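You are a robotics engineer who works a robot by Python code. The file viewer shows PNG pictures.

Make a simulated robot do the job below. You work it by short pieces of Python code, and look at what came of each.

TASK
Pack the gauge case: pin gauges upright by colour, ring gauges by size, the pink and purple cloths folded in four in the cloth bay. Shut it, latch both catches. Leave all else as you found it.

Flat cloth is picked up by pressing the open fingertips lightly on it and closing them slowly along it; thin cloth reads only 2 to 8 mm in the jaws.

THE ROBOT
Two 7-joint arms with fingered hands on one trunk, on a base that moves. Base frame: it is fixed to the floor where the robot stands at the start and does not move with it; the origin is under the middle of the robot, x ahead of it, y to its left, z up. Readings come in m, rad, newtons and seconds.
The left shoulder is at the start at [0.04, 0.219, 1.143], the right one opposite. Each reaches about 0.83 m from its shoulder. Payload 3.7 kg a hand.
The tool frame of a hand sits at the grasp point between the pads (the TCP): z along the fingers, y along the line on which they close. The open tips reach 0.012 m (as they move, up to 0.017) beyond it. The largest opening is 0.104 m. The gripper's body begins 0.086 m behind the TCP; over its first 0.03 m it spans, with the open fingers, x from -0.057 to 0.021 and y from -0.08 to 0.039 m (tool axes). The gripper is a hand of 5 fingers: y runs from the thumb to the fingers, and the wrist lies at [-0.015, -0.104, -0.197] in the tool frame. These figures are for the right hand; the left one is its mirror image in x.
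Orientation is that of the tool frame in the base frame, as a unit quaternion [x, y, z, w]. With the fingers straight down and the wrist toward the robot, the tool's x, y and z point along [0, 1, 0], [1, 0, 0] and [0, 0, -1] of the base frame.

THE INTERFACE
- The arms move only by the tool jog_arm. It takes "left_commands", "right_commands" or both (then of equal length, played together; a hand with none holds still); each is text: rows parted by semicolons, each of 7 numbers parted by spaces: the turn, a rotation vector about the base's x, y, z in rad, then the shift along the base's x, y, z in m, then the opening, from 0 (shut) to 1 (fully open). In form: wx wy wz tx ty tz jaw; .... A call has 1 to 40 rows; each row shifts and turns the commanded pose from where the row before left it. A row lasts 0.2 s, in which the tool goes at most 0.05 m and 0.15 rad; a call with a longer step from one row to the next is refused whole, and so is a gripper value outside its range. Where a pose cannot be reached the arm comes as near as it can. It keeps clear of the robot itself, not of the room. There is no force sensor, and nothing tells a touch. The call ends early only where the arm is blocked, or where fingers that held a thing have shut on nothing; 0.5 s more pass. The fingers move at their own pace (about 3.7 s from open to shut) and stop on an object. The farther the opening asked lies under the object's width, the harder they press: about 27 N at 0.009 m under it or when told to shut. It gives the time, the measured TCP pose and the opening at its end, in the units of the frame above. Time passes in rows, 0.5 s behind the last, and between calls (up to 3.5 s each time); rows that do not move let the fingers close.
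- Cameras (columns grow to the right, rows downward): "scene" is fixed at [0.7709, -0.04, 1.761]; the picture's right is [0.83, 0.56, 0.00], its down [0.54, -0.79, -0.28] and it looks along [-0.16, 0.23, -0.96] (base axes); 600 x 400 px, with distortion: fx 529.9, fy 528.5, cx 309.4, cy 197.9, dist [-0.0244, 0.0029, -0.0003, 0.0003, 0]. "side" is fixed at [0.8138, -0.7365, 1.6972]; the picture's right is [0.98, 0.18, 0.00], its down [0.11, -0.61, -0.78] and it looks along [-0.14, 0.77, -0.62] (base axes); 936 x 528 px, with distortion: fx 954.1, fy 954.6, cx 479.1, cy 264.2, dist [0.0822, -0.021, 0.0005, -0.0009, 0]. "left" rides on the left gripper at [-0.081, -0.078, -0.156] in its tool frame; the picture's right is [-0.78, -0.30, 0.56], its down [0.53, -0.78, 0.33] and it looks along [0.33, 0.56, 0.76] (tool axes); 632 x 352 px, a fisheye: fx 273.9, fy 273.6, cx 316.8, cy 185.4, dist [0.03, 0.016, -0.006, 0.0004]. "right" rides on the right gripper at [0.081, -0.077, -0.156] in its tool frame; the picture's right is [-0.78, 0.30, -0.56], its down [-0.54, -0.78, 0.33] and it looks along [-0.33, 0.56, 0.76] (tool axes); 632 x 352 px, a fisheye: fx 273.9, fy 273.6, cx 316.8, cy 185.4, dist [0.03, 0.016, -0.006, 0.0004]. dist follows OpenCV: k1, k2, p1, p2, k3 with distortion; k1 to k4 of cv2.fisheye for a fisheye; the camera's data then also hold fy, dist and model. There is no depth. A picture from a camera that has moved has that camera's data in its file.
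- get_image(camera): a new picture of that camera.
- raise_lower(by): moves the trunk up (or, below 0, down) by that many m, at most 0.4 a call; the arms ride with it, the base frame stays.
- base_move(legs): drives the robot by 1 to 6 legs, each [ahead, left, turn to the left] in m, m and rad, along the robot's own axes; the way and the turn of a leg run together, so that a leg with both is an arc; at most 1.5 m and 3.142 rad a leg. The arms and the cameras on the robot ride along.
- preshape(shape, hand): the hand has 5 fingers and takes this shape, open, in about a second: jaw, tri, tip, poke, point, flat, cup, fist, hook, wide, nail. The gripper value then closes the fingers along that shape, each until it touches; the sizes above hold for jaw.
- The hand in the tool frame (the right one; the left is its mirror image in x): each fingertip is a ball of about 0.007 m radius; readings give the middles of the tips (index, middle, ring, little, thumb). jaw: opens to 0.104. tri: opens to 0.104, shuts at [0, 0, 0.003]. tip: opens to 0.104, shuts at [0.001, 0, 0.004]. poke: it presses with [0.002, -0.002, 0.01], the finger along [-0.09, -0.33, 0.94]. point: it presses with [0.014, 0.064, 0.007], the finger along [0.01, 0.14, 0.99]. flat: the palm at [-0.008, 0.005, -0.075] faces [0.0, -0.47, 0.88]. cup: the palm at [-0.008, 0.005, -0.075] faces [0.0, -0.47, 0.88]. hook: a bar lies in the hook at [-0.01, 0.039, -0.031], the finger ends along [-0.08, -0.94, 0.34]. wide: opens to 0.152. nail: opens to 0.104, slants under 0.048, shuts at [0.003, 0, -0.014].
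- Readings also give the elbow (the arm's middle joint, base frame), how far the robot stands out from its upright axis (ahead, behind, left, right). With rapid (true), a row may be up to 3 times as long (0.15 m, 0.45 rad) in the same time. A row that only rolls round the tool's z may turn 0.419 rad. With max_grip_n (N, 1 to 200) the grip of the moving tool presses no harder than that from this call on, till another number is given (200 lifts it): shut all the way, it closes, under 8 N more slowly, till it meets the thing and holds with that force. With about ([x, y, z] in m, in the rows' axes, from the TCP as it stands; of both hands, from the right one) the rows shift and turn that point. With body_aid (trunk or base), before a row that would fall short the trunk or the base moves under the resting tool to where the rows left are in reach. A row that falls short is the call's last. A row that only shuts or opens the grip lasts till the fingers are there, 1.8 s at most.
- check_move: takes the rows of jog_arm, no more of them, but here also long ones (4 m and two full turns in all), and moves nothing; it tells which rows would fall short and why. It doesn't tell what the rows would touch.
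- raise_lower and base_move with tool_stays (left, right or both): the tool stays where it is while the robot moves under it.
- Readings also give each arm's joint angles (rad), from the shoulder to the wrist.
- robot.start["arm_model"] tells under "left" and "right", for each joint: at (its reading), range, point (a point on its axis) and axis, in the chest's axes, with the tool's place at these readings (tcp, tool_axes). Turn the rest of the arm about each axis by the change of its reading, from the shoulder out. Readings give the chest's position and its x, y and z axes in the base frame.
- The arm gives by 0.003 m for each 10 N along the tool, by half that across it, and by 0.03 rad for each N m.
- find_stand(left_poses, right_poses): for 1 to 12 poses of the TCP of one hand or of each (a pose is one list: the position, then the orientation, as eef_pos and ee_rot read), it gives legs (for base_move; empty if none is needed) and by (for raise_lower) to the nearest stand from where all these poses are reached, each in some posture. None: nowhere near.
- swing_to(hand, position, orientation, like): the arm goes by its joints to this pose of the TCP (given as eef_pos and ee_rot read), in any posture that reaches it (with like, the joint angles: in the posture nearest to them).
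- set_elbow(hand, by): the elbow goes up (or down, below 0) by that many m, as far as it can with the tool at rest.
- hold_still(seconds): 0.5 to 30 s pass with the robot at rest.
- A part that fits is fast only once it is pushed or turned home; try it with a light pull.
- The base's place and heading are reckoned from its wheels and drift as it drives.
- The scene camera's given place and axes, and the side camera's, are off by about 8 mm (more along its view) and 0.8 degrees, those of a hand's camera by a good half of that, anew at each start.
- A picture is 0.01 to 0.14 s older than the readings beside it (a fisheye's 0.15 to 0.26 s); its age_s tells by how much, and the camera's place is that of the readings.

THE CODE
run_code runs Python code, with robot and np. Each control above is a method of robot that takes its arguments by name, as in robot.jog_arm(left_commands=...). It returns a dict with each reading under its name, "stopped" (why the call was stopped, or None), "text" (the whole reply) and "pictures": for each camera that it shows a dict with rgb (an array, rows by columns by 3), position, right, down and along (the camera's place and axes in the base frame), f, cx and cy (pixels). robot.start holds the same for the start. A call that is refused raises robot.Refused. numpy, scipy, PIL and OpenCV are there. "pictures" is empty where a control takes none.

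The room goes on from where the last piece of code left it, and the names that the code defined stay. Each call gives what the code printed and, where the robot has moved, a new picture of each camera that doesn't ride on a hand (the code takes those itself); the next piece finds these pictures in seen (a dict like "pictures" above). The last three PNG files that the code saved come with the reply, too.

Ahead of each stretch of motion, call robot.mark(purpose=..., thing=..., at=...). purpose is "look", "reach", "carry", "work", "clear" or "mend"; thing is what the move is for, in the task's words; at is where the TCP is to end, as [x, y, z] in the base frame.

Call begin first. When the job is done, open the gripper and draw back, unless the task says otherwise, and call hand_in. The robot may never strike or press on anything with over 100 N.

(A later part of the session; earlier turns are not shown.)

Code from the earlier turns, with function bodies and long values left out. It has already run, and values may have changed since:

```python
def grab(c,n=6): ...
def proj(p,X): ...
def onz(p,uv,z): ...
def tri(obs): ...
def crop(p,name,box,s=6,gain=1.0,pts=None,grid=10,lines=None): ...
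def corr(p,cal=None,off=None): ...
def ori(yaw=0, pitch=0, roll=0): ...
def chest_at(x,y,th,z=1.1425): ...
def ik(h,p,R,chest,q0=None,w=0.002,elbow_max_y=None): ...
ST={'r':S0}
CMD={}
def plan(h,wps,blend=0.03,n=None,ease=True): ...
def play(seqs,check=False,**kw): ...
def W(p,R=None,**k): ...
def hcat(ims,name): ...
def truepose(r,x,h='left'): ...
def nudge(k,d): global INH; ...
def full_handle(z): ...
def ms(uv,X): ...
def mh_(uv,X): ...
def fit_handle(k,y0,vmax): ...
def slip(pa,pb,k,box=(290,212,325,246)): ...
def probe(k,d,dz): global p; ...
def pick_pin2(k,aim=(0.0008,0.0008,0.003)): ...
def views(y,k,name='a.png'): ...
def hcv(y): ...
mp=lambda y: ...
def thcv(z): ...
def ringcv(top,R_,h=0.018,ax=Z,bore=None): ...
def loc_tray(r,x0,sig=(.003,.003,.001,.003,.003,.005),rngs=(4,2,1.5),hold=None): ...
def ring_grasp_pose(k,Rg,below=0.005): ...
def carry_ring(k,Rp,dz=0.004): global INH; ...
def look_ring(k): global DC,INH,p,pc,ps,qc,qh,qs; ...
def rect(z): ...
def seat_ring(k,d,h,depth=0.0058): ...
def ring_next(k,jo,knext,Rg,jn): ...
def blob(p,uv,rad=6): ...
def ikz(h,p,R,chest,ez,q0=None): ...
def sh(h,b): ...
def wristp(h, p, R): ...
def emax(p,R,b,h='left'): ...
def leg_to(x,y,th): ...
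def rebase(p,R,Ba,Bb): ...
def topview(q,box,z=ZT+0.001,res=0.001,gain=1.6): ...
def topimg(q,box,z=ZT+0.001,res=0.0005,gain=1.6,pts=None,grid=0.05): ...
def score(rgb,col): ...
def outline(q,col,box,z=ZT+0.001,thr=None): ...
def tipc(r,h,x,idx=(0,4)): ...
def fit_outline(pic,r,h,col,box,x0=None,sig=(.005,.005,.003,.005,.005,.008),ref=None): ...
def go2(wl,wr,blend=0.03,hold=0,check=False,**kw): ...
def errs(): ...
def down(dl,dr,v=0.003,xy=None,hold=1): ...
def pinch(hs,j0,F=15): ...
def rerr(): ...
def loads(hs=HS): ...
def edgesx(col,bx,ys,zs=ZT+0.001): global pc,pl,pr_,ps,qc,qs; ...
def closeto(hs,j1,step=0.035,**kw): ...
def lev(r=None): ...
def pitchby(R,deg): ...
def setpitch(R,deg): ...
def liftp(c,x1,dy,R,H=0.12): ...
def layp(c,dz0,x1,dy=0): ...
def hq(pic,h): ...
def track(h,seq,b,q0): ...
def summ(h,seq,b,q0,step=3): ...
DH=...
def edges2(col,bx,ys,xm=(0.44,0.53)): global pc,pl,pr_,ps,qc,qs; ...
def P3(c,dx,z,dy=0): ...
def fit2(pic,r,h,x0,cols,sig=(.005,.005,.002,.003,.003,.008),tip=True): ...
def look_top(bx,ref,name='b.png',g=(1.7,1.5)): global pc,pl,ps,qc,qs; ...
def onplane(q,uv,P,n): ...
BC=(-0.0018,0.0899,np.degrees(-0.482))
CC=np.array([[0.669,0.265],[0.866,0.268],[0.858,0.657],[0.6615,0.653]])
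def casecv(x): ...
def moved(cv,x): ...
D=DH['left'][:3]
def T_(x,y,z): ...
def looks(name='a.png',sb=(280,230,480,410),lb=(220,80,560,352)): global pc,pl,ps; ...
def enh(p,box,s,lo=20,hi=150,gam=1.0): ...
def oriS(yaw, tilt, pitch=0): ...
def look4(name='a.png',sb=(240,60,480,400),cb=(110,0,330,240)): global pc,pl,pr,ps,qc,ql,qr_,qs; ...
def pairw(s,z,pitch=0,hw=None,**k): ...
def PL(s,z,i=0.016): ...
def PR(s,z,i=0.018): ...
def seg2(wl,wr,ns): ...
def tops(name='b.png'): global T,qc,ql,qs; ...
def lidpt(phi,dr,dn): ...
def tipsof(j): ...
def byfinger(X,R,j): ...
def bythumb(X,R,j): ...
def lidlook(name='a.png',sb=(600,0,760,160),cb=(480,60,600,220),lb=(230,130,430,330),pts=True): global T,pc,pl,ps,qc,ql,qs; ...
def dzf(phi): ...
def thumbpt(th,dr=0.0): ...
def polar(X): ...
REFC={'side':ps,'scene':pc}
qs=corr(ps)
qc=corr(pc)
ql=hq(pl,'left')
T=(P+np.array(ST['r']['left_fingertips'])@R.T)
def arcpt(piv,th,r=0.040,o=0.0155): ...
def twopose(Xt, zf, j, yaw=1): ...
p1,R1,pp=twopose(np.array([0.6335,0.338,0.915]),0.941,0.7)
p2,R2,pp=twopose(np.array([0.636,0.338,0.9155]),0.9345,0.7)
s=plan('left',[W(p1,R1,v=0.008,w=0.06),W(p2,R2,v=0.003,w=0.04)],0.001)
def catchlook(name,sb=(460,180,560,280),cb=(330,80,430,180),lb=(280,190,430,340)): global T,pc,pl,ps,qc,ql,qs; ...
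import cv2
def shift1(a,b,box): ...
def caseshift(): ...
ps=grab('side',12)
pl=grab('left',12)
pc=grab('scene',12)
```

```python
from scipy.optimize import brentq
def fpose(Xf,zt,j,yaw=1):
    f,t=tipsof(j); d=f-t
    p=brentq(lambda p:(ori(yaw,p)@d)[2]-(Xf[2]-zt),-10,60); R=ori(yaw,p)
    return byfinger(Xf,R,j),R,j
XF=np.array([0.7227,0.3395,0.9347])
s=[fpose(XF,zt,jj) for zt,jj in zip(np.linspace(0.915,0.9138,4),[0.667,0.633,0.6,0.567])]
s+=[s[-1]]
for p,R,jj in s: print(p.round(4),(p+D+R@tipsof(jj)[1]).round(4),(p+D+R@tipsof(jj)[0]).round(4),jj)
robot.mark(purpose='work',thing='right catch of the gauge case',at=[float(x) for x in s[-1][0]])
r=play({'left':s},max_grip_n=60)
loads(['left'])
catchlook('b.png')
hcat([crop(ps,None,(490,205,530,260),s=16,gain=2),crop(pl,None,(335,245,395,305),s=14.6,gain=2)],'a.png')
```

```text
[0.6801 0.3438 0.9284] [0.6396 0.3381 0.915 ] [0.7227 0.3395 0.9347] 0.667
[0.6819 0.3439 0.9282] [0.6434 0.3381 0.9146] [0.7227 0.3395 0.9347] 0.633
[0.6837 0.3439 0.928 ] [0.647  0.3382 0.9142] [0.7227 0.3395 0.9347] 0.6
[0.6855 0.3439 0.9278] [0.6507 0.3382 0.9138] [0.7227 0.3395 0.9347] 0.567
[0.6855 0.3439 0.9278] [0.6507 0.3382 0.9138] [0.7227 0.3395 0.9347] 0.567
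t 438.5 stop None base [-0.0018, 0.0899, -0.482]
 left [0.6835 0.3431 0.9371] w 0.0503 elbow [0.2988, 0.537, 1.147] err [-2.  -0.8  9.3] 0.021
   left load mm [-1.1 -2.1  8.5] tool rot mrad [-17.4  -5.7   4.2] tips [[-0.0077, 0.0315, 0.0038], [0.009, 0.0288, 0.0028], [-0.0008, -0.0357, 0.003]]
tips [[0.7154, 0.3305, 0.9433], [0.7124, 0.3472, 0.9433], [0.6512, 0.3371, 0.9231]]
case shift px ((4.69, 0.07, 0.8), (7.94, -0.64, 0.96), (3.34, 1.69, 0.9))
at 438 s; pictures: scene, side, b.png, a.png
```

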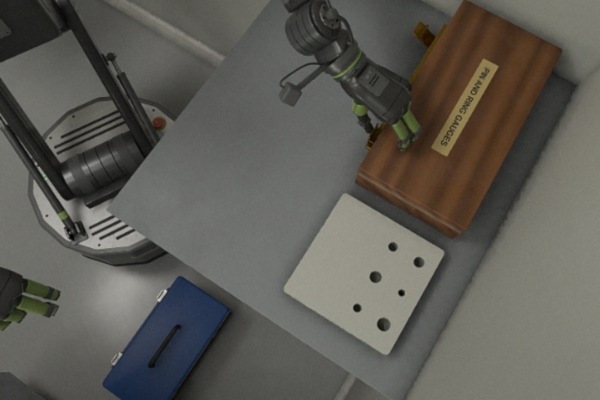

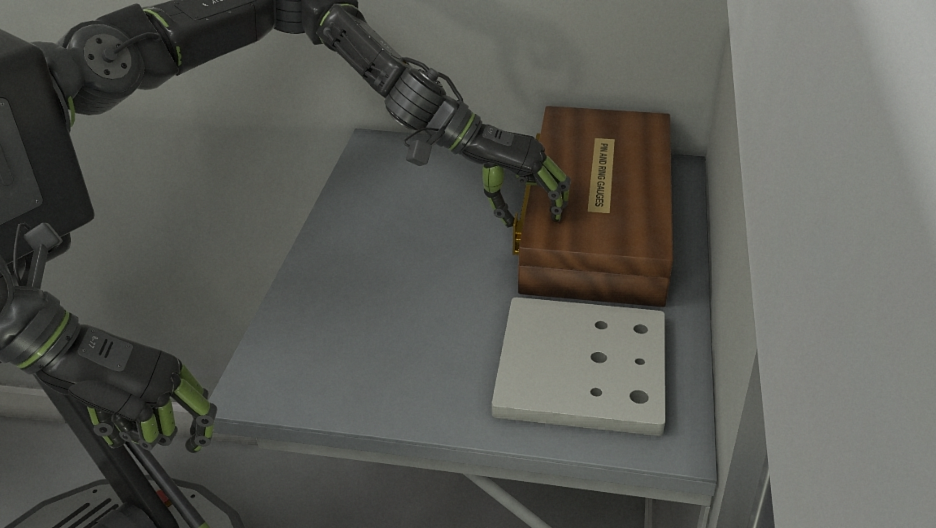

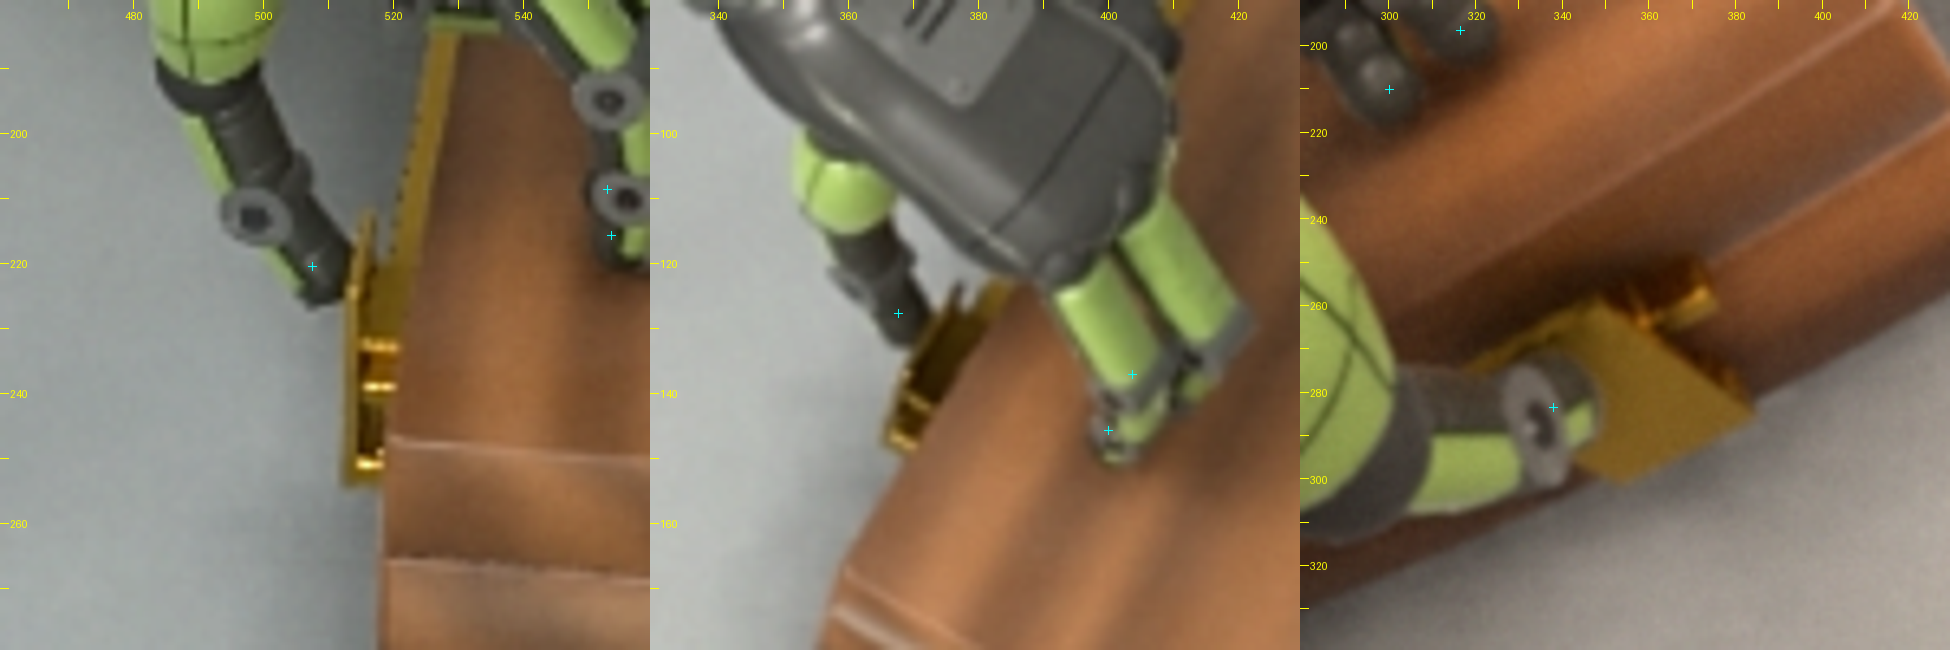

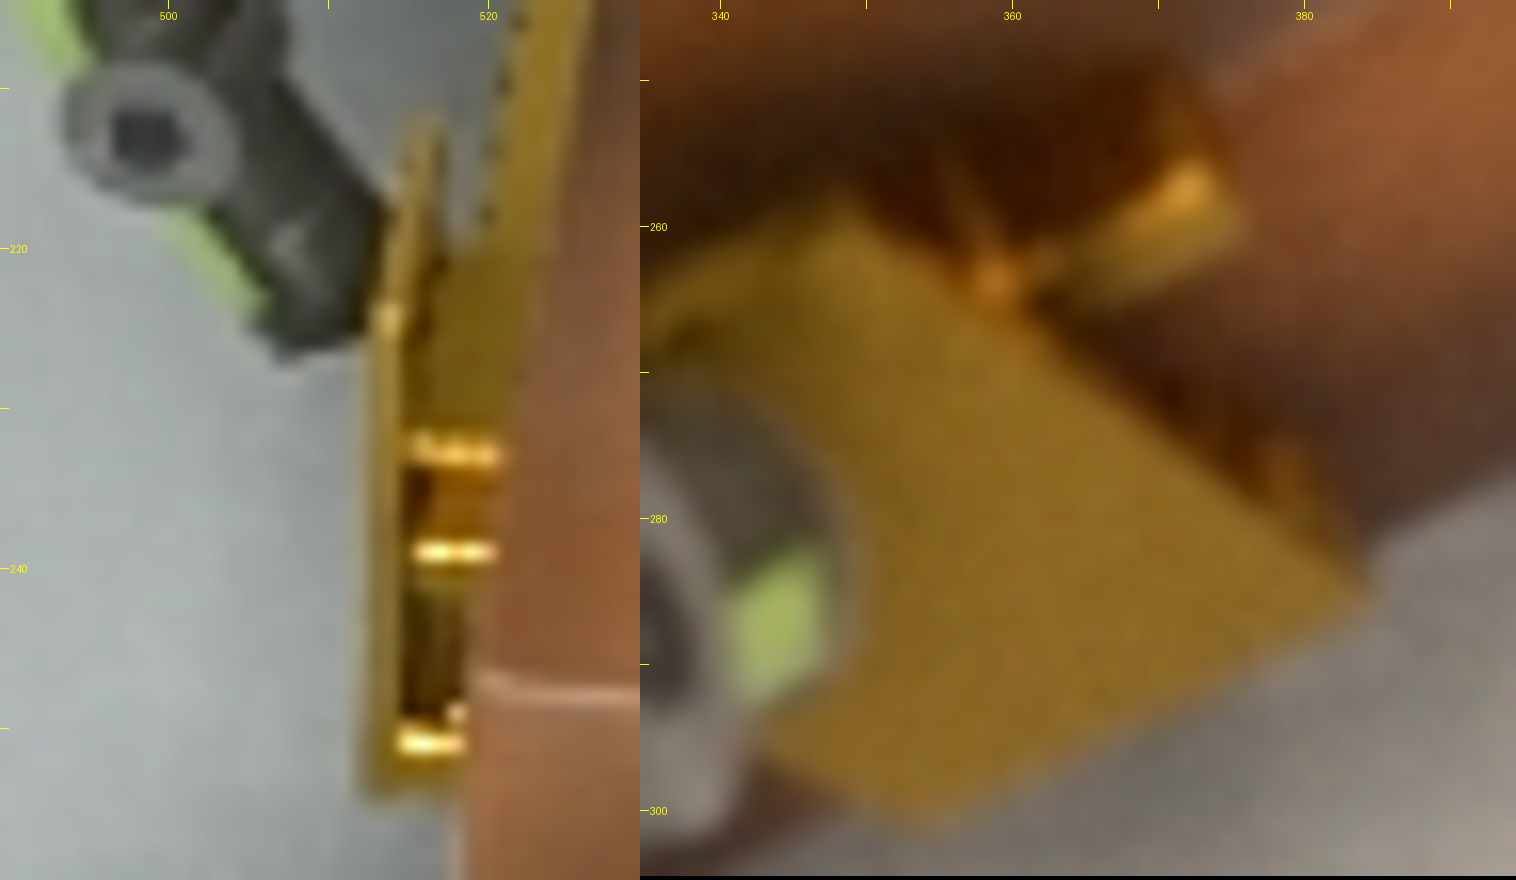

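```python
ps=grab('side',12); pl=grab('left',12); pc=grab('scene',12)
print('tip R',tri([(ql,(348.7,258.5)),(qs,(513.7,224.2))]))
print('plate bottom',tri([(ql,(384,285)),(qs,(513,254))]))
print('rib R',tri([(ql,(355.5,255.5)),(qs,(520.7,233))]))
print('lip R',tri([(ql,(372,256.5)),(qs,(515.5,239))]))
hcat([crop(ps,None,(490,90,690,320),s=4.3,gain=1.8),crop(pc,None,(340,0,580,240),s=4.1,gain=1.8)],'a.png')
hcat([crop(ps,None,(500,205,540,305),s=10,gain=2),crop(pl,None,(320,170,460,310),s=7,gain=2)],'b.png')
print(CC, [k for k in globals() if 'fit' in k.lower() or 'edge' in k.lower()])
```

```text
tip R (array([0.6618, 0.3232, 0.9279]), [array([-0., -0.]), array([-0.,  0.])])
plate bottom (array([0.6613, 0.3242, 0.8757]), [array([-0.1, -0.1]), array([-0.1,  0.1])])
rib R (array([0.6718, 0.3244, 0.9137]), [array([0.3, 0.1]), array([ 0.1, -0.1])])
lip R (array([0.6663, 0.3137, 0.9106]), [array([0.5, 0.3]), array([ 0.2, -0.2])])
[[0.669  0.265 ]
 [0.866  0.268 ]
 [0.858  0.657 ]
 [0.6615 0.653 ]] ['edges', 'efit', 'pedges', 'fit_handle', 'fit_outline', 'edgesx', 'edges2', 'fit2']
at 438 s; pictures: a.png, b.png
```

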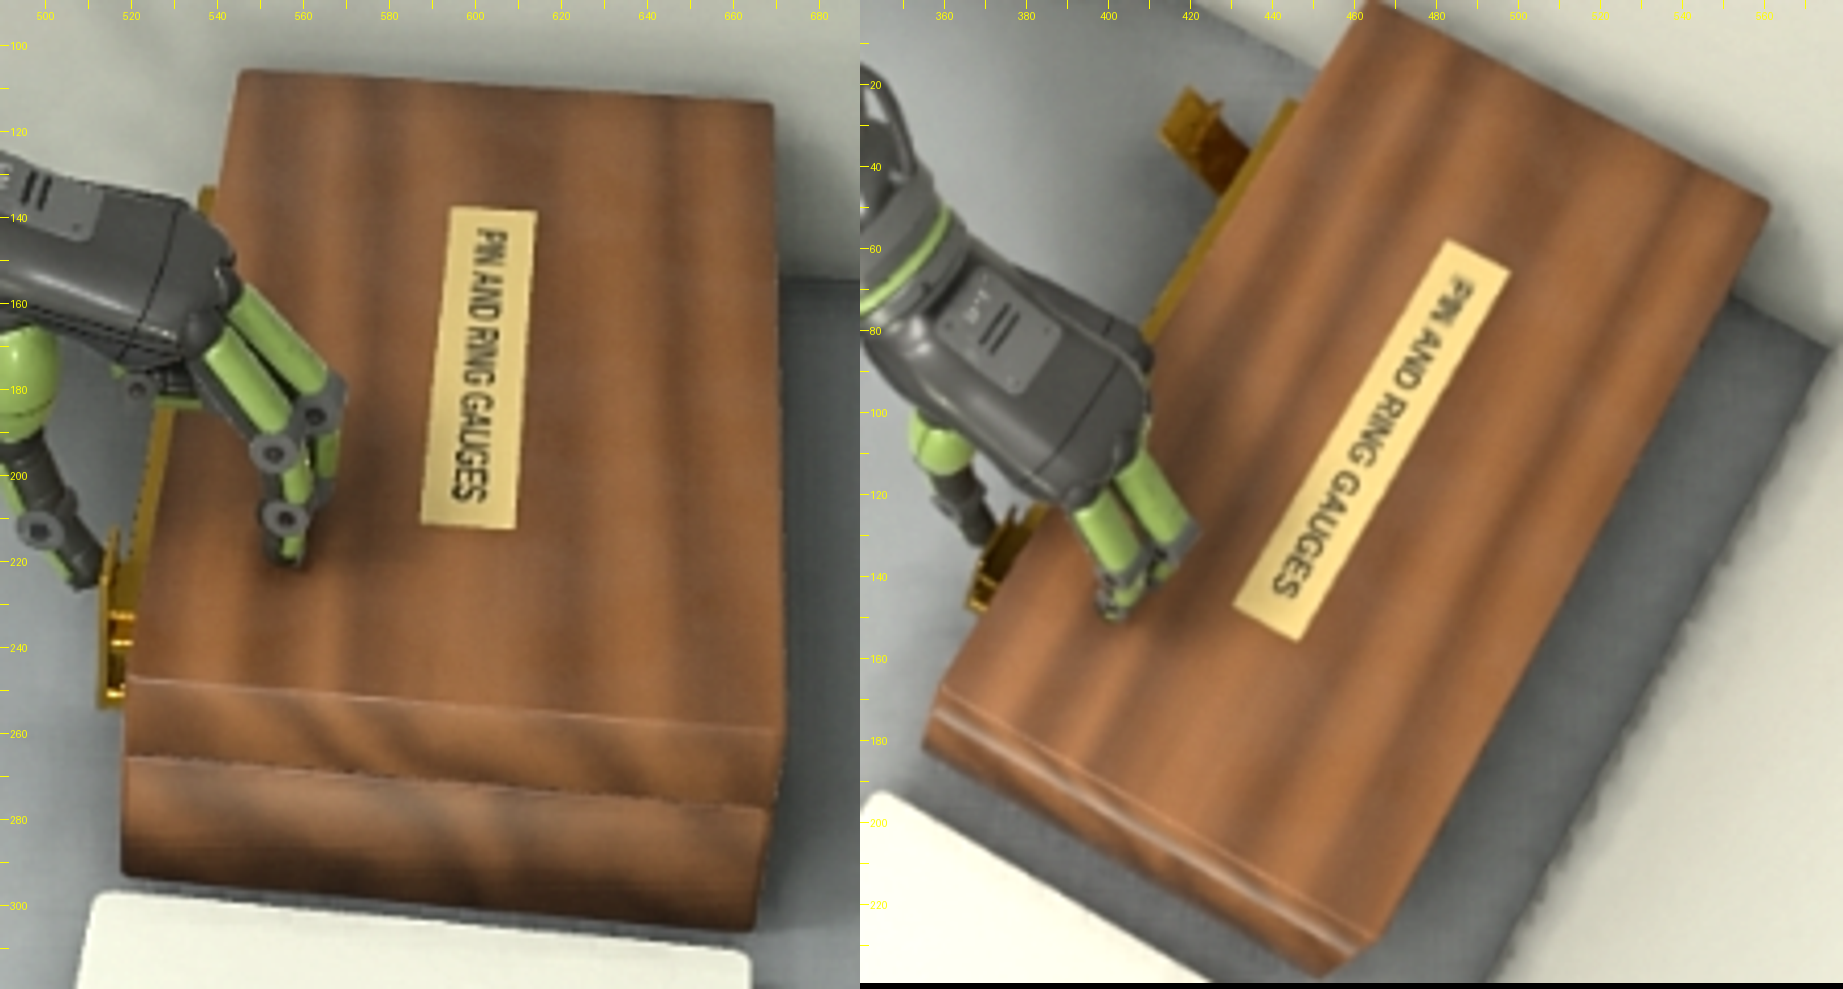

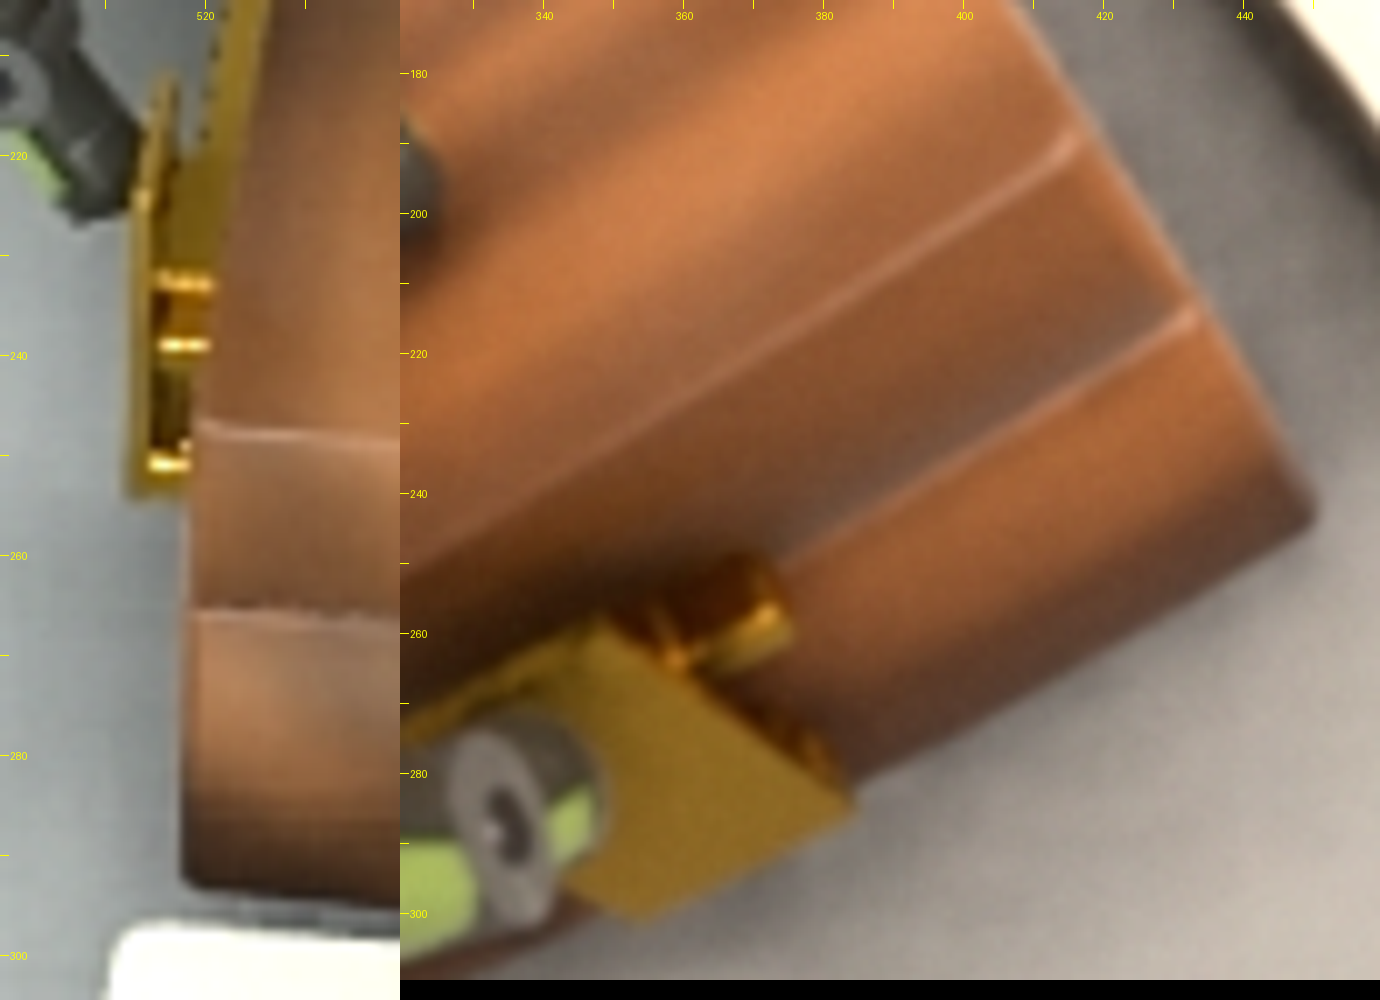

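```python
for uv in [(412.3,31.5),(419.3,20.8)]: print(onz(qc,uv,0.899))
print('before',[onz(qc,uv,0.899) for uv in [(411.5,30.5),(419,19)]])
hcat([crop(pc,None,(400,5,460,65),s=14,gain=2),crop(REFC['scene'],None,(400,5,460,65),s=14,gain=2)],'a.png')
q0=ST['r']['left_joint angles']
PVL=np.array([0.6565,0.576,0.880])
for yaw,roll in [(10,0),(10,-12),(10,12),(20,0),(20,-10),(15,-8)]:
    print('yaw',yaw,'roll',roll)
    q=q0
    for X,p in [(np.array([0.595,0.45,0.91]),40),(np.array([0.595,0.574,0.883]),50),(arcpt(PVL,57),32),(np.array([0.638,0.576,0.916]),13)]:
        R=ori(yaw,p,roll); P=bythumb(X,R,0.7)
        q,e,J=ik('left',P,R,chest_at(*BC),q0=q)
        kn=P+D+np.array([[0.058,0.035,-0.055],[0.058,0.0,-0.1],[0.057,-0.05,-0.12]])@R.T
        print('   ',P.round(3),np.round(q,2),'e %.3f'%e,'elb',J[3].round(3),emax(P,R,BC),'wrist',wristp('left',P,R).round(3),'knuckle y',kn[:,1].round(3))
```

```text
[0.6136 0.561  0.899 ]
[0.6127 0.5886 0.899 ]
before [array([0.6112, 0.562 , 0.899 ]), array([0.6102, 0.5917, 0.899 ])]
yaw 10 roll 0
    [0.626 0.461 0.941] [ 0.75  1.9  -1.41  2.03 -0.36 -0.85  2.27] e 0.000 elb [0.226 0.563 1.207] (np.float64(0.355), np.float64(0.58)) wrist [0.42  0.44  1.025] knuckle y [0.511 0.502 0.492]
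    [0.62  0.584 0.919] [ 0.69  1.88 -1.68  1.68 -0.93 -0.94  2.93] e 0.000 elb [0.229 0.563 1.203] (np.float64(0.437), np.float64(0.583)) wrist [0.403 0.561 0.966] knuckle y [0.632 0.622 0.613]
    [0.657 0.587 0.931] [ 0.5   1.93 -1.29  1.57 -0.66 -0.38  2.75] e 0.000 elb [0.237 0.554 1.229] (np.float64(0.459), np.float64(0.58)) wrist [0.464 0.569 1.043] knuckle y [0.64 0.63 0.62]
    [0.68  0.589 0.929] [-0.11  1.98 -0.76  1.3  -0.58  0.08  2.92] e 0.000 elb [0.294 0.516 1.256] (np.float64(0.509), np.float64(0.565)) wrist [0.533 0.578 1.098] knuckle y [0.644 0.637 0.626]
yaw 10 roll -12
    [0.626 0.461 0.941] [ 0.99  1.94 -1.64  1.94 -0.67 -0.61  2.59] e 0.000 elb [0.201 0.572 1.195] (np.float64(0.377), np.float64(0.583)) wrist [0.418 0.481 1.019] knuckle y [0.523 0.523 0.517]
    [0.62  0.584 0.919] [ 2.07  2.22 -2.26  1.6  -1.56 -0.21  2.95] e 0.016 elb [0.12  0.568 1.046] (np.float64(0.467), np.float64(0.583)) wrist [0.401 0.602 0.961] knuckle y [0.645 0.644 0.639]
    [0.657 0.588 0.931] [ 1.81  1.98 -2.03  1.43 -1.27  0.12  2.95] e 0.000 elb [0.178 0.579 1.109] (np.float64(0.487), np.float64(0.58)) wrist [0.461 0.61  1.037] knuckle y [0.651 0.651 0.645]
    [0.68  0.589 0.929] [ 0.97  1.76 -1.35  1.16 -0.95  0.42  2.95] e 0.001 elb [0.252 0.56  1.169] (np.float64(0.532), np.float64(0.565)) wrist [0.528 0.619 1.09 ] knuckle y [0.656 0.657 0.651]
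yaw 10 roll 12
    [0.626 0.46  0.941] [ 0.57  1.83 -1.2   2.08 -0.17 -1.11  2.01] e 0.000 elb [0.252 0.555 1.199] (np.float64(0.345), np.float64(0.574)) wrist [0.428 0.398 1.024] knuckle y [0.497 0.478 0.464]
    [0.621 0.583 0.919] [ 0.49  1.86 -1.48  1.78 -0.63 -1.08  2.6 ] e 0.000 elb [0.248 0.556 1.206] (np.float64(0.416), np.float64(0.582)) wrist [0.411 0.519 0.965] knuckle y [0.618 0.599 0.586]
    [0.657 0.587 0.931] [ 0.3   1.94 -1.1   1.67 -0.21 -0.59  2.27] e 0.000 elb [0.255 0.544 1.239] (np.float64(0.44), np.float64(0.578)) wrist [0.472 0.527 1.042] knuckle y [0.625 0.607 0.593]
    [0.68  0.588 0.929] [-0.45  2.18 -0.7   1.4   0.1  -0.13  2.42] e 0.000 elb [0.334 0.462 1.291] (np.float64(0.492), np.float64(0.562)) wrist [0.541 0.537 1.096] knuckle y [0.631 0.614 0.6  ]
yaw 20 roll 0
    [0.625 0.466 0.941] [ 0.63  1.85 -1.26  2.07 -0.18 -1.08  2.19] e 0.000 elb [0.245 0.558 1.203] (np.float64(0.346), np.float64(0.576)) wrist [0.425 0.41  1.025] knuckle y [0.513 0.494 0.475]
    [0.619 0.588 0.919] [ 0.55  1.87 -1.53  1.76 -0.64 -1.05  2.74] e 0.000 elb [0.242 0.558 1.206] (np.float64(0.419), np.float64(0.582)) wrist [0.409 0.528 0.966] knuckle y [0.631 0.611 0.594]
    [0.655 0.594 0.931] [ 0.36  1.94 -1.17  1.64 -0.24 -0.54  2.47] e 0.000 elb [0.249 0.547 1.237] (np.float64(0.445), np.float64(0.579)) wrist [0.469 0.542 1.043] knuckle y [0.643 0.625 0.606]
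    [0.678 0.596 0.929] [-0.37  2.12 -0.74  1.35  0.01 -0.05  2.66] e 0.000 elb [0.322 0.48  1.283] (np.float64(0.5), np.float64(0.565)) wrist [0.535 0.56  1.098] knuckle y [0.653 0.638 0.618]
yaw 20 roll -10
    [0.625 0.467 0.941] [ 0.76  1.9  -1.44  2.03 -0.37 -0.88  2.42] e 0.000 elb [0.224 0.564 1.206] (np.float64(0.356), np.float64(0.581)) wrist [0.417 0.443 1.021] knuckle y [0.524 0.512 0.497]
    [0.619 0.589 0.919] [ 0.98  1.9  -1.87  1.68 -0.93 -0.89  2.95] e 0.000 elb [0.21  0.571 1.185] (np.float64(0.438), np.float64(0.583)) wrist [0.401 0.562 0.962] knuckle y [0.642 0.63  0.617]
    [0.655 0.594 0.931] [ 0.75  1.92 -1.46  1.56 -0.58 -0.36  2.74] e 0.000 elb [0.222 0.564 1.21 ] (np.float64(0.461), np.float64(0.581)) wrist [0.46  0.575 1.039] knuckle y [0.654 0.643 0.627]
    [0.678 0.596 0.929] [-0.01  1.95 -0.84  1.28 -0.45  0.09  2.95] e 0.000 elb [0.284 0.526 1.246] (np.float64(0.512), np.float64(0.568)) wrist [0.525 0.593 1.092] knuckle y [0.662 0.654 0.639]
yaw 15 roll -8
    [0.626 0.464 0.941] [ 0.81  1.91 -1.48  2.01 -0.43 -0.81  2.41] e 0.000 elb [0.219 0.566 1.205] (np.float64(0.36), np.float64(0.582)) wrist [0.417 0.452 1.022] knuckle y [0.521 0.513 0.501]
    [0.62  0.586 0.919] [ 1.21  1.93 -2.01  1.65 -1.07 -0.77  2.95] e 0.000 elb [0.191 0.577 1.169] (np.float64(0.444), np.float64(0.583)) wrist [0.401 0.572 0.963] knuckle y [0.641 0.632 0.622]
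    [0.656 0.591 0.931] [ 0.9   1.91 -1.54  1.53 -0.69 -0.27  2.74] e 0.000 elb [0.214 0.568 1.198] (np.float64(0.467), np.float64(0.581)) wrist [0.461 0.582 1.04 ] knuckle y [0.65  0.642 0.63 ]
    [0.679 0.593 0.929] [ 0.09  1.91 -0.86  1.26 -0.6   0.16  2.95] e 0.000 elb [0.278 0.534 1.234] (np.float64(0.516), np.float64(0.567)) wrist [0.528 0.596 1.094] knuckle y [0.657 0.651 0.639]
at 438 s; pictures: a.png
```

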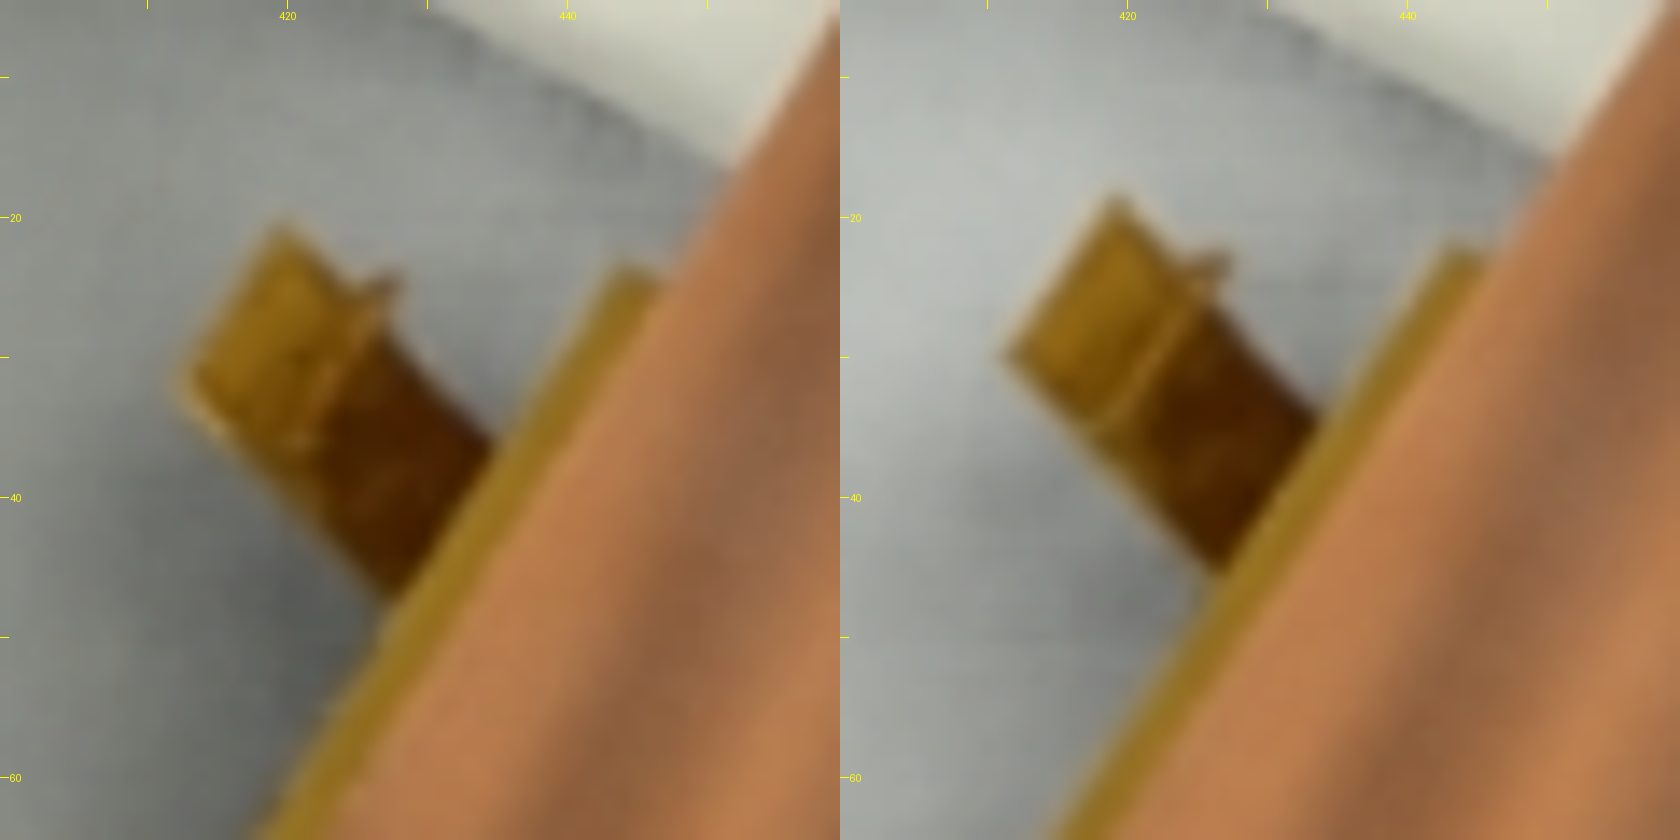

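```python
j=0.7
pc0,Rc0=CMD['left']
RL=ori(10,50,10)
wps=[W(pc0+np.array([-0.006,0,0.015]),Rc0,j=0.62,v=0.015),
     W(bythumb(np.array([0.622,0.365,0.926]),ori(2,19,1),j),ori(2,19,1),j=j,v=0.03,w=0.1),
     W(bythumb(np.array([0.597,0.52,0.890]),ori(9,46,9),j),ori(9,46,9),j=j,v=0.04,w=0.12),
     W(bythumb(np.array([0.597,0.574,0.883]),RL,j),RL,j=j,v=0.028,w=0.1)]
s=plan('left',wps,0.012)
for p,R,jj in s: print(p.round(4),(p+D+R@tipsof(jj)[1]).round(4),(p+D+R@tipsof(jj)[0]).round(4),jj)
qq=summ('left',s,BC,ST['r']['left_joint angles'],2)
# plus the sweep, for the check only
PVL=np.array([0.6583,0.574,0.880])
sw=[(bythumb(X,ori(10,p,ro),j),ori(10,p,ro),j) for X,p,ro in [(np.array([0.613,0.574,0.8835]),50,10),(arcpt(PVL,36),47,10),(arcpt(PVL,46),41,10),(arcpt(PVL,57),33,9),(arcpt(PVL,68),26,8),(arcpt(PVL,74),19,7),(arcpt(PVL,80),13,6)]]
summ('left',sw,BC,qq,1)
play({'left':s+sw},check=True)
```

```text
[0.6829 0.3439 0.9342] [0.6455 0.3382 0.9194] [0.7228 0.3395 0.942 ] 0.62
[0.6728 0.3549 0.9431] [0.6316 0.3489 0.9265] [0.7165 0.351  0.9526] 0.7
[0.6601 0.3825 0.9422] [0.62   0.3757 0.9233] [0.7032 0.3795 0.954 ] 0.7
[0.6522 0.4156 0.9381] [0.6141 0.4079 0.9154] [0.6939 0.4138 0.9541] 0.7
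[0.6443 0.4487 0.9341] [0.6087 0.4403 0.9077] [0.6841 0.4479 0.9541] 0.7
[0.6362 0.4826 0.93  ] [0.6035 0.4737 0.9   ] [0.6736 0.4827 0.9539] 0.7
[0.6283 0.5157 0.926 ] [0.5988 0.5066 0.8928] [0.663  0.5163 0.9534] 0.7
[0.6244 0.5445 0.9229] [0.597  0.5354 0.888 ] [0.6573 0.5454 0.9524] 0.7
[0.6232 0.5705 0.9205] [0.597  0.5613 0.8846] [0.655  0.5715 0.9511] 0.7
[0.6226 0.5832 0.9193] [0.597 0.574 0.883] [0.6539 0.5842 0.9504] 0.7
   left [0.683 0.344 0.934] [ 0.62  1.56 -0.78  1.82  0.68 -0.84  1.16] e 0.0000 elb [0.299 0.537 1.138] 0.406 0.538
   left [0.66  0.382 0.942] [ 0.61  1.74 -0.91  1.92  0.52 -0.74  1.41] e 0.0000 elb [0.268 0.551 1.181] 0.382 0.559
   left [0.644 0.449 0.934] [ 0.7   1.85 -1.24  1.97 -0.05 -0.75  1.93] e 0.0000 elb [0.241 0.559 1.201] 0.37 0.575
   left [0.628 0.516 0.926] [ 0.72  1.88 -1.49  1.92 -0.49 -0.93  2.33] e 0.0000 elb [0.232 0.562 1.202] 0.382 0.581
   left [0.623 0.57  0.921] [ 0.71  1.87 -1.61  1.79 -0.66 -1.01  2.55] e 0.0000 elb [0.233 0.563 1.198] 0.412 0.582
   left [0.623 0.583 0.919] [ 0.7   1.86 -1.63  1.76 -0.69 -1.02  2.6 ] e 0.0000 elb [0.234 0.562 1.197] 0.42 0.582
   left [0.639 0.583 0.92 ] [ 0.71  1.83 -1.6   1.71 -0.68 -0.98  2.58] e 0.0000 elb [0.24  0.561 1.19 ] 0.43 0.58
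   left [0.644 0.583 0.926] [ 0.72  1.85 -1.55  1.71 -0.62 -0.88  2.51] e 0.0000 elb [0.236 0.562 1.196] 0.43 0.58
   left [0.65  0.584 0.93 ] [ 0.69  1.88 -1.45  1.7  -0.48 -0.73  2.38] e 0.0000 elb [0.232 0.561 1.205] 0.432 0.58
   left [0.658 0.585 0.932] [ 0.58  1.9  -1.29  1.65 -0.24 -0.53  2.2 ] e 0.0000 elb [0.237 0.557 1.218] 0.443 0.579
   left [0.667 0.585 0.934] [ 0.34  1.93 -1.06  1.57  0.02 -0.38  2.05] e 0.0001 elb [0.253 0.545 1.236] 0.459 0.576
   left [0.673 0.586 0.932] [-0.02  2.   -0.84  1.48  0.22 -0.22  2.03] e 0.0001 elb [0.282 0.52  1.263] 0.477 0.571
   left [0.678 0.586 0.93 ] [-0.29  2.09 -0.73  1.37  0.32 -0.04  2.11] e 0.0000 elb [0.313 0.49  1.279] 0.497 0.565
   left [0.678 0.586 0.93 ] [-0.29  2.09 -0.73  1.37  0.32 -0.04  2.11] e 0.0000 elb [0.313 0.49  1.279] 0.497 0.565
check: every row is in reach
left fingertips at the last pose, as now bent (base frame): [[0.71, 0.585, 0.933], [0.703, 0.601, 0.936], [0.653, 0.601, 0.991], [0.649, 0.612, 0.998], [0.644, 0.581, 0.919]]
at 438 s; pictures: scene, side
```

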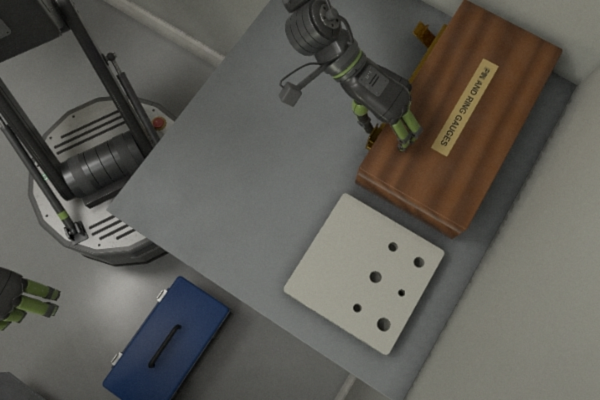

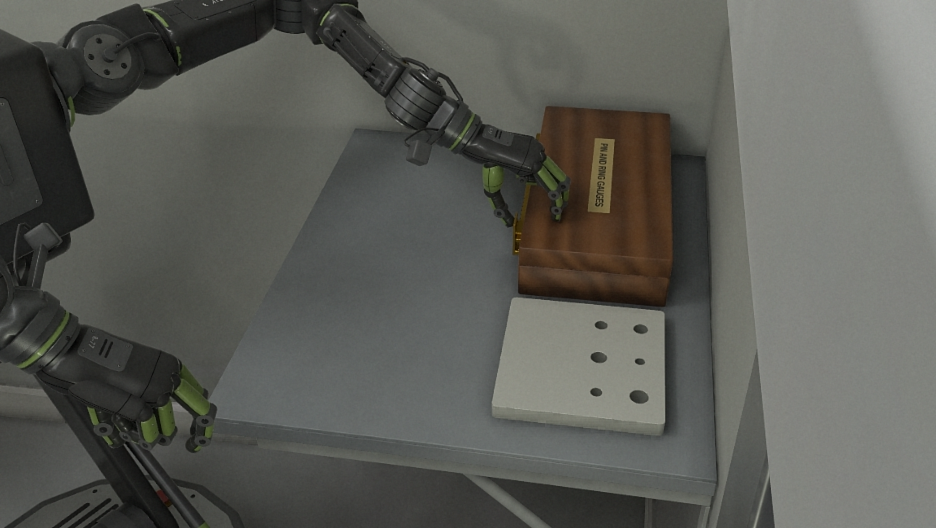

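```python
s[0]=(pc0+np.array([-0.004,0,0.011]),Rc0,0.6)
robot.mark(purpose='reach',thing='left catch of the gauge case',at=[float(x) for x in s[-1][0]])
r=play({'left':s},max_grip_n=20)
print(r['left_joint angles'])
catchlook('b.png',sb=(470,110,570,210),cb=(380,0,480,100),lb=(280,200,430,350))
hcat([crop(ps,None,(490,205,540,275),s=12,gain=2),crop(pl,None,(290,220,420,350),s=6.5,gain=1.8,pts=proj(ql,T))],'a.png')
```

```text
t 440.9 stop None base [-0.0018, 0.0899, -0.482]
 left [0.6215 0.5841 0.9201] w 0.0726 elbow [0.2359, 0.5599, 1.2028] err [-1.1  0.9  0.8] 0.005
[0.695, 1.873, -1.642, 1.768, -0.712, -1.028, 2.616]
tips [[0.6549, 0.5756, 0.95], [0.6496, 0.593, 0.9524], [0.596, 0.5755, 0.8829]]
case shift px ((4.65, 0.09, 0.82), (7.94, -0.66, 0.96), (3.25, 1.65, 0.93))
at 441 s; pictures: scene, side, b.png, a.png
```

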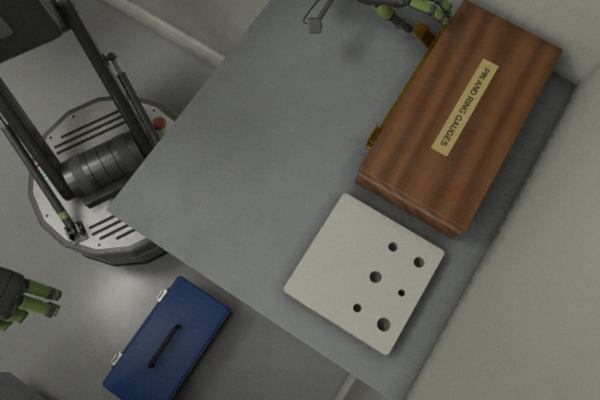

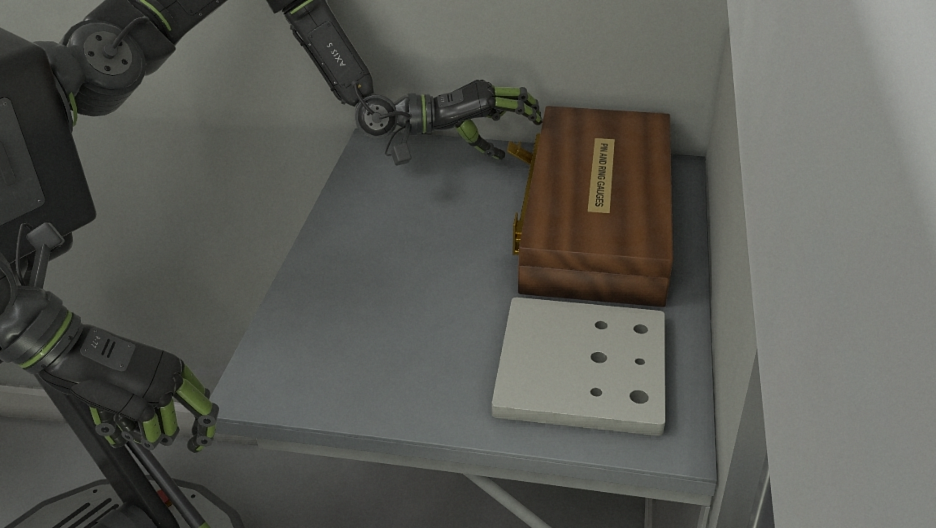

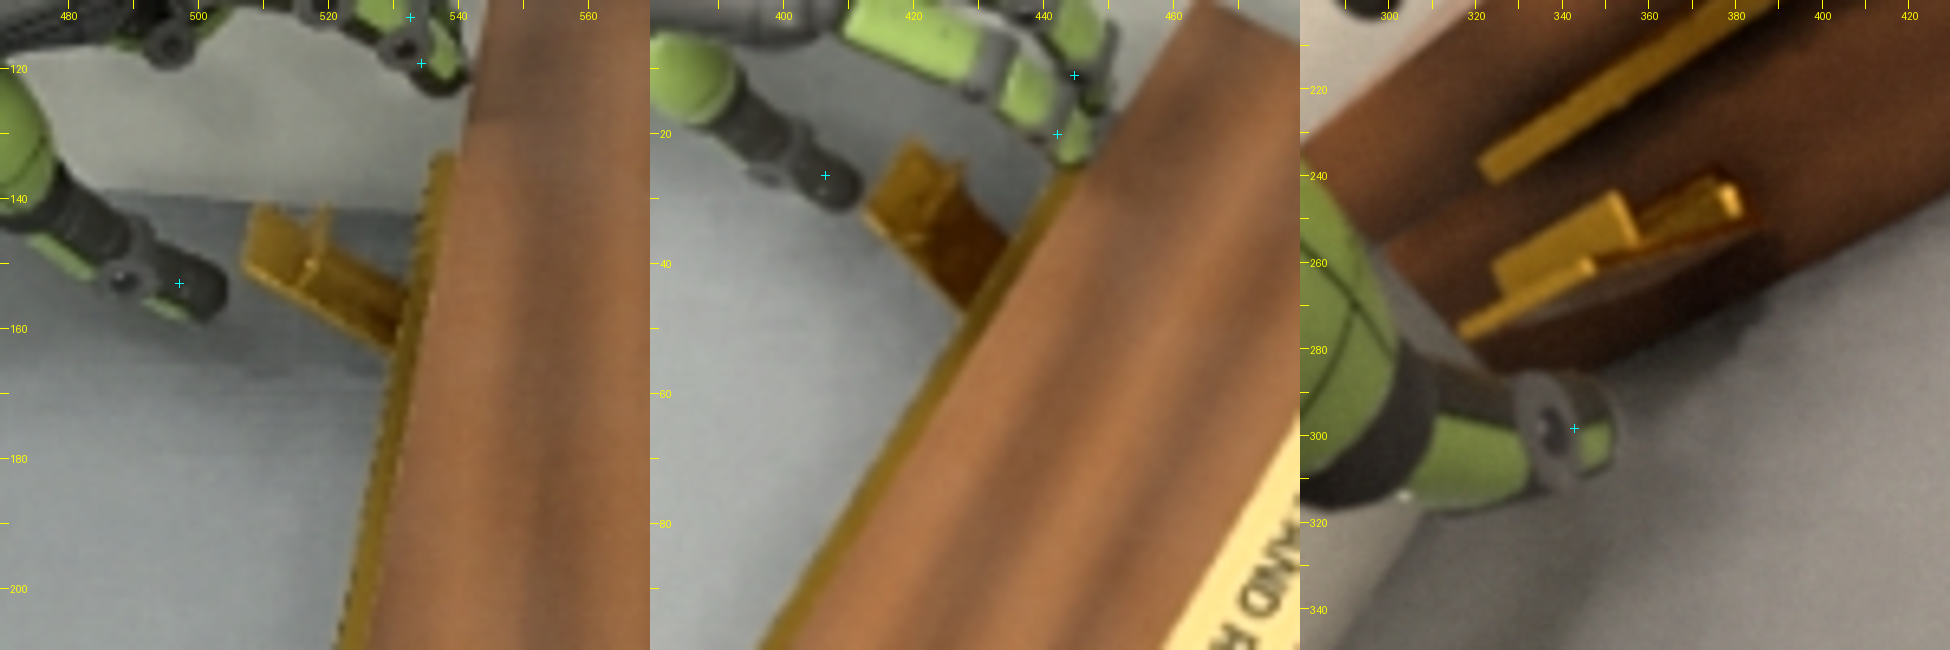

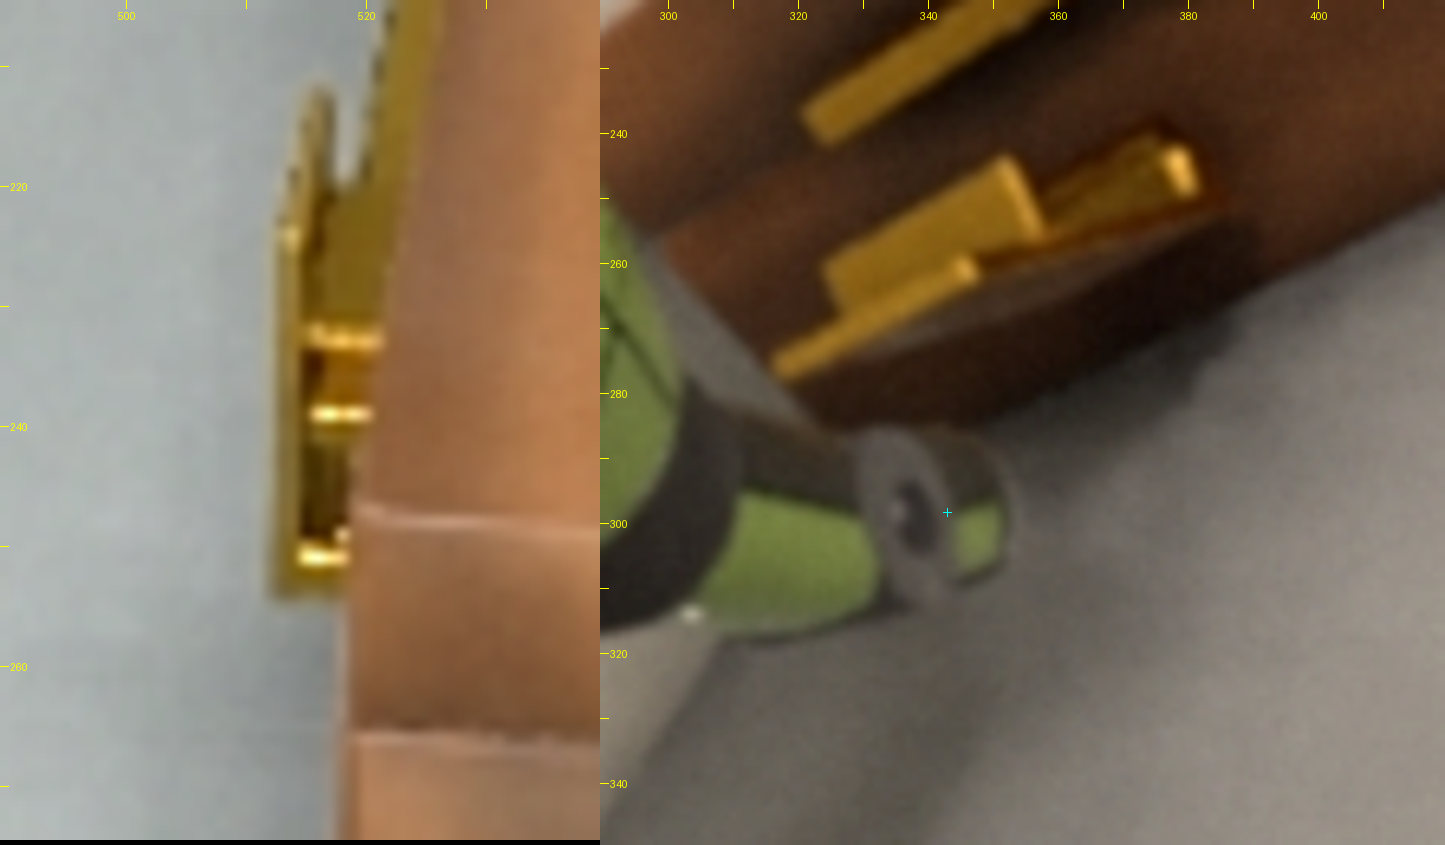

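```python
print('tip R',tri([(ql,(345.7,261)),(qs,(506.7,150)),(qc,(412,31.7))]))
print('tip L',tri([(ql,(317,275.7)),(qs,(509,141)),(qc,(419.3,20.8))]))
print('rib R',tri([(ql,(351.5,244)),(qs,(517.5,149.5))]))
print('thumb',tri([(ql,(342.5,296.5)),(qs,(499.2,154)),(qc,(407.8,27.8))]))
print('piv on plane',onplane(ql,(378.5,246),np.array([0,0.562,0]),np.array([0,1,0])))
hcat([crop(ps,None,(485,125,545,175),s=15,gain=2,pts=proj(qs,T)),crop(pc,None,(390,5,450,55),s=15,gain=2,pts=proj(qc,T))],'a.png')
```

```text
tip R (array([0.6126, 0.5639, 0.8976]), [array([ 3.9, -0.4]), array([-0.5, -0.2]), array([ 0.5, -1.2])])
tip L (array([0.6116, 0.5925, 0.8977]), [array([ 4.7, -0.3]), array([-0.6, -0.4]), array([ 0.4, -1.4])])
rib R (array([0.6302, 0.5671, 0.8997]), [array([1.9, 0.7]), array([-0. , -0.9])])
thumb (array([0.599 , 0.5763, 0.8818]), [array([2.4, 0.1]), array([-0.2, -0.4]), array([ 0.2, -0.5])])
piv on plane [0.6448 0.562  0.8836]
at 441 s; pictures: a.png
```

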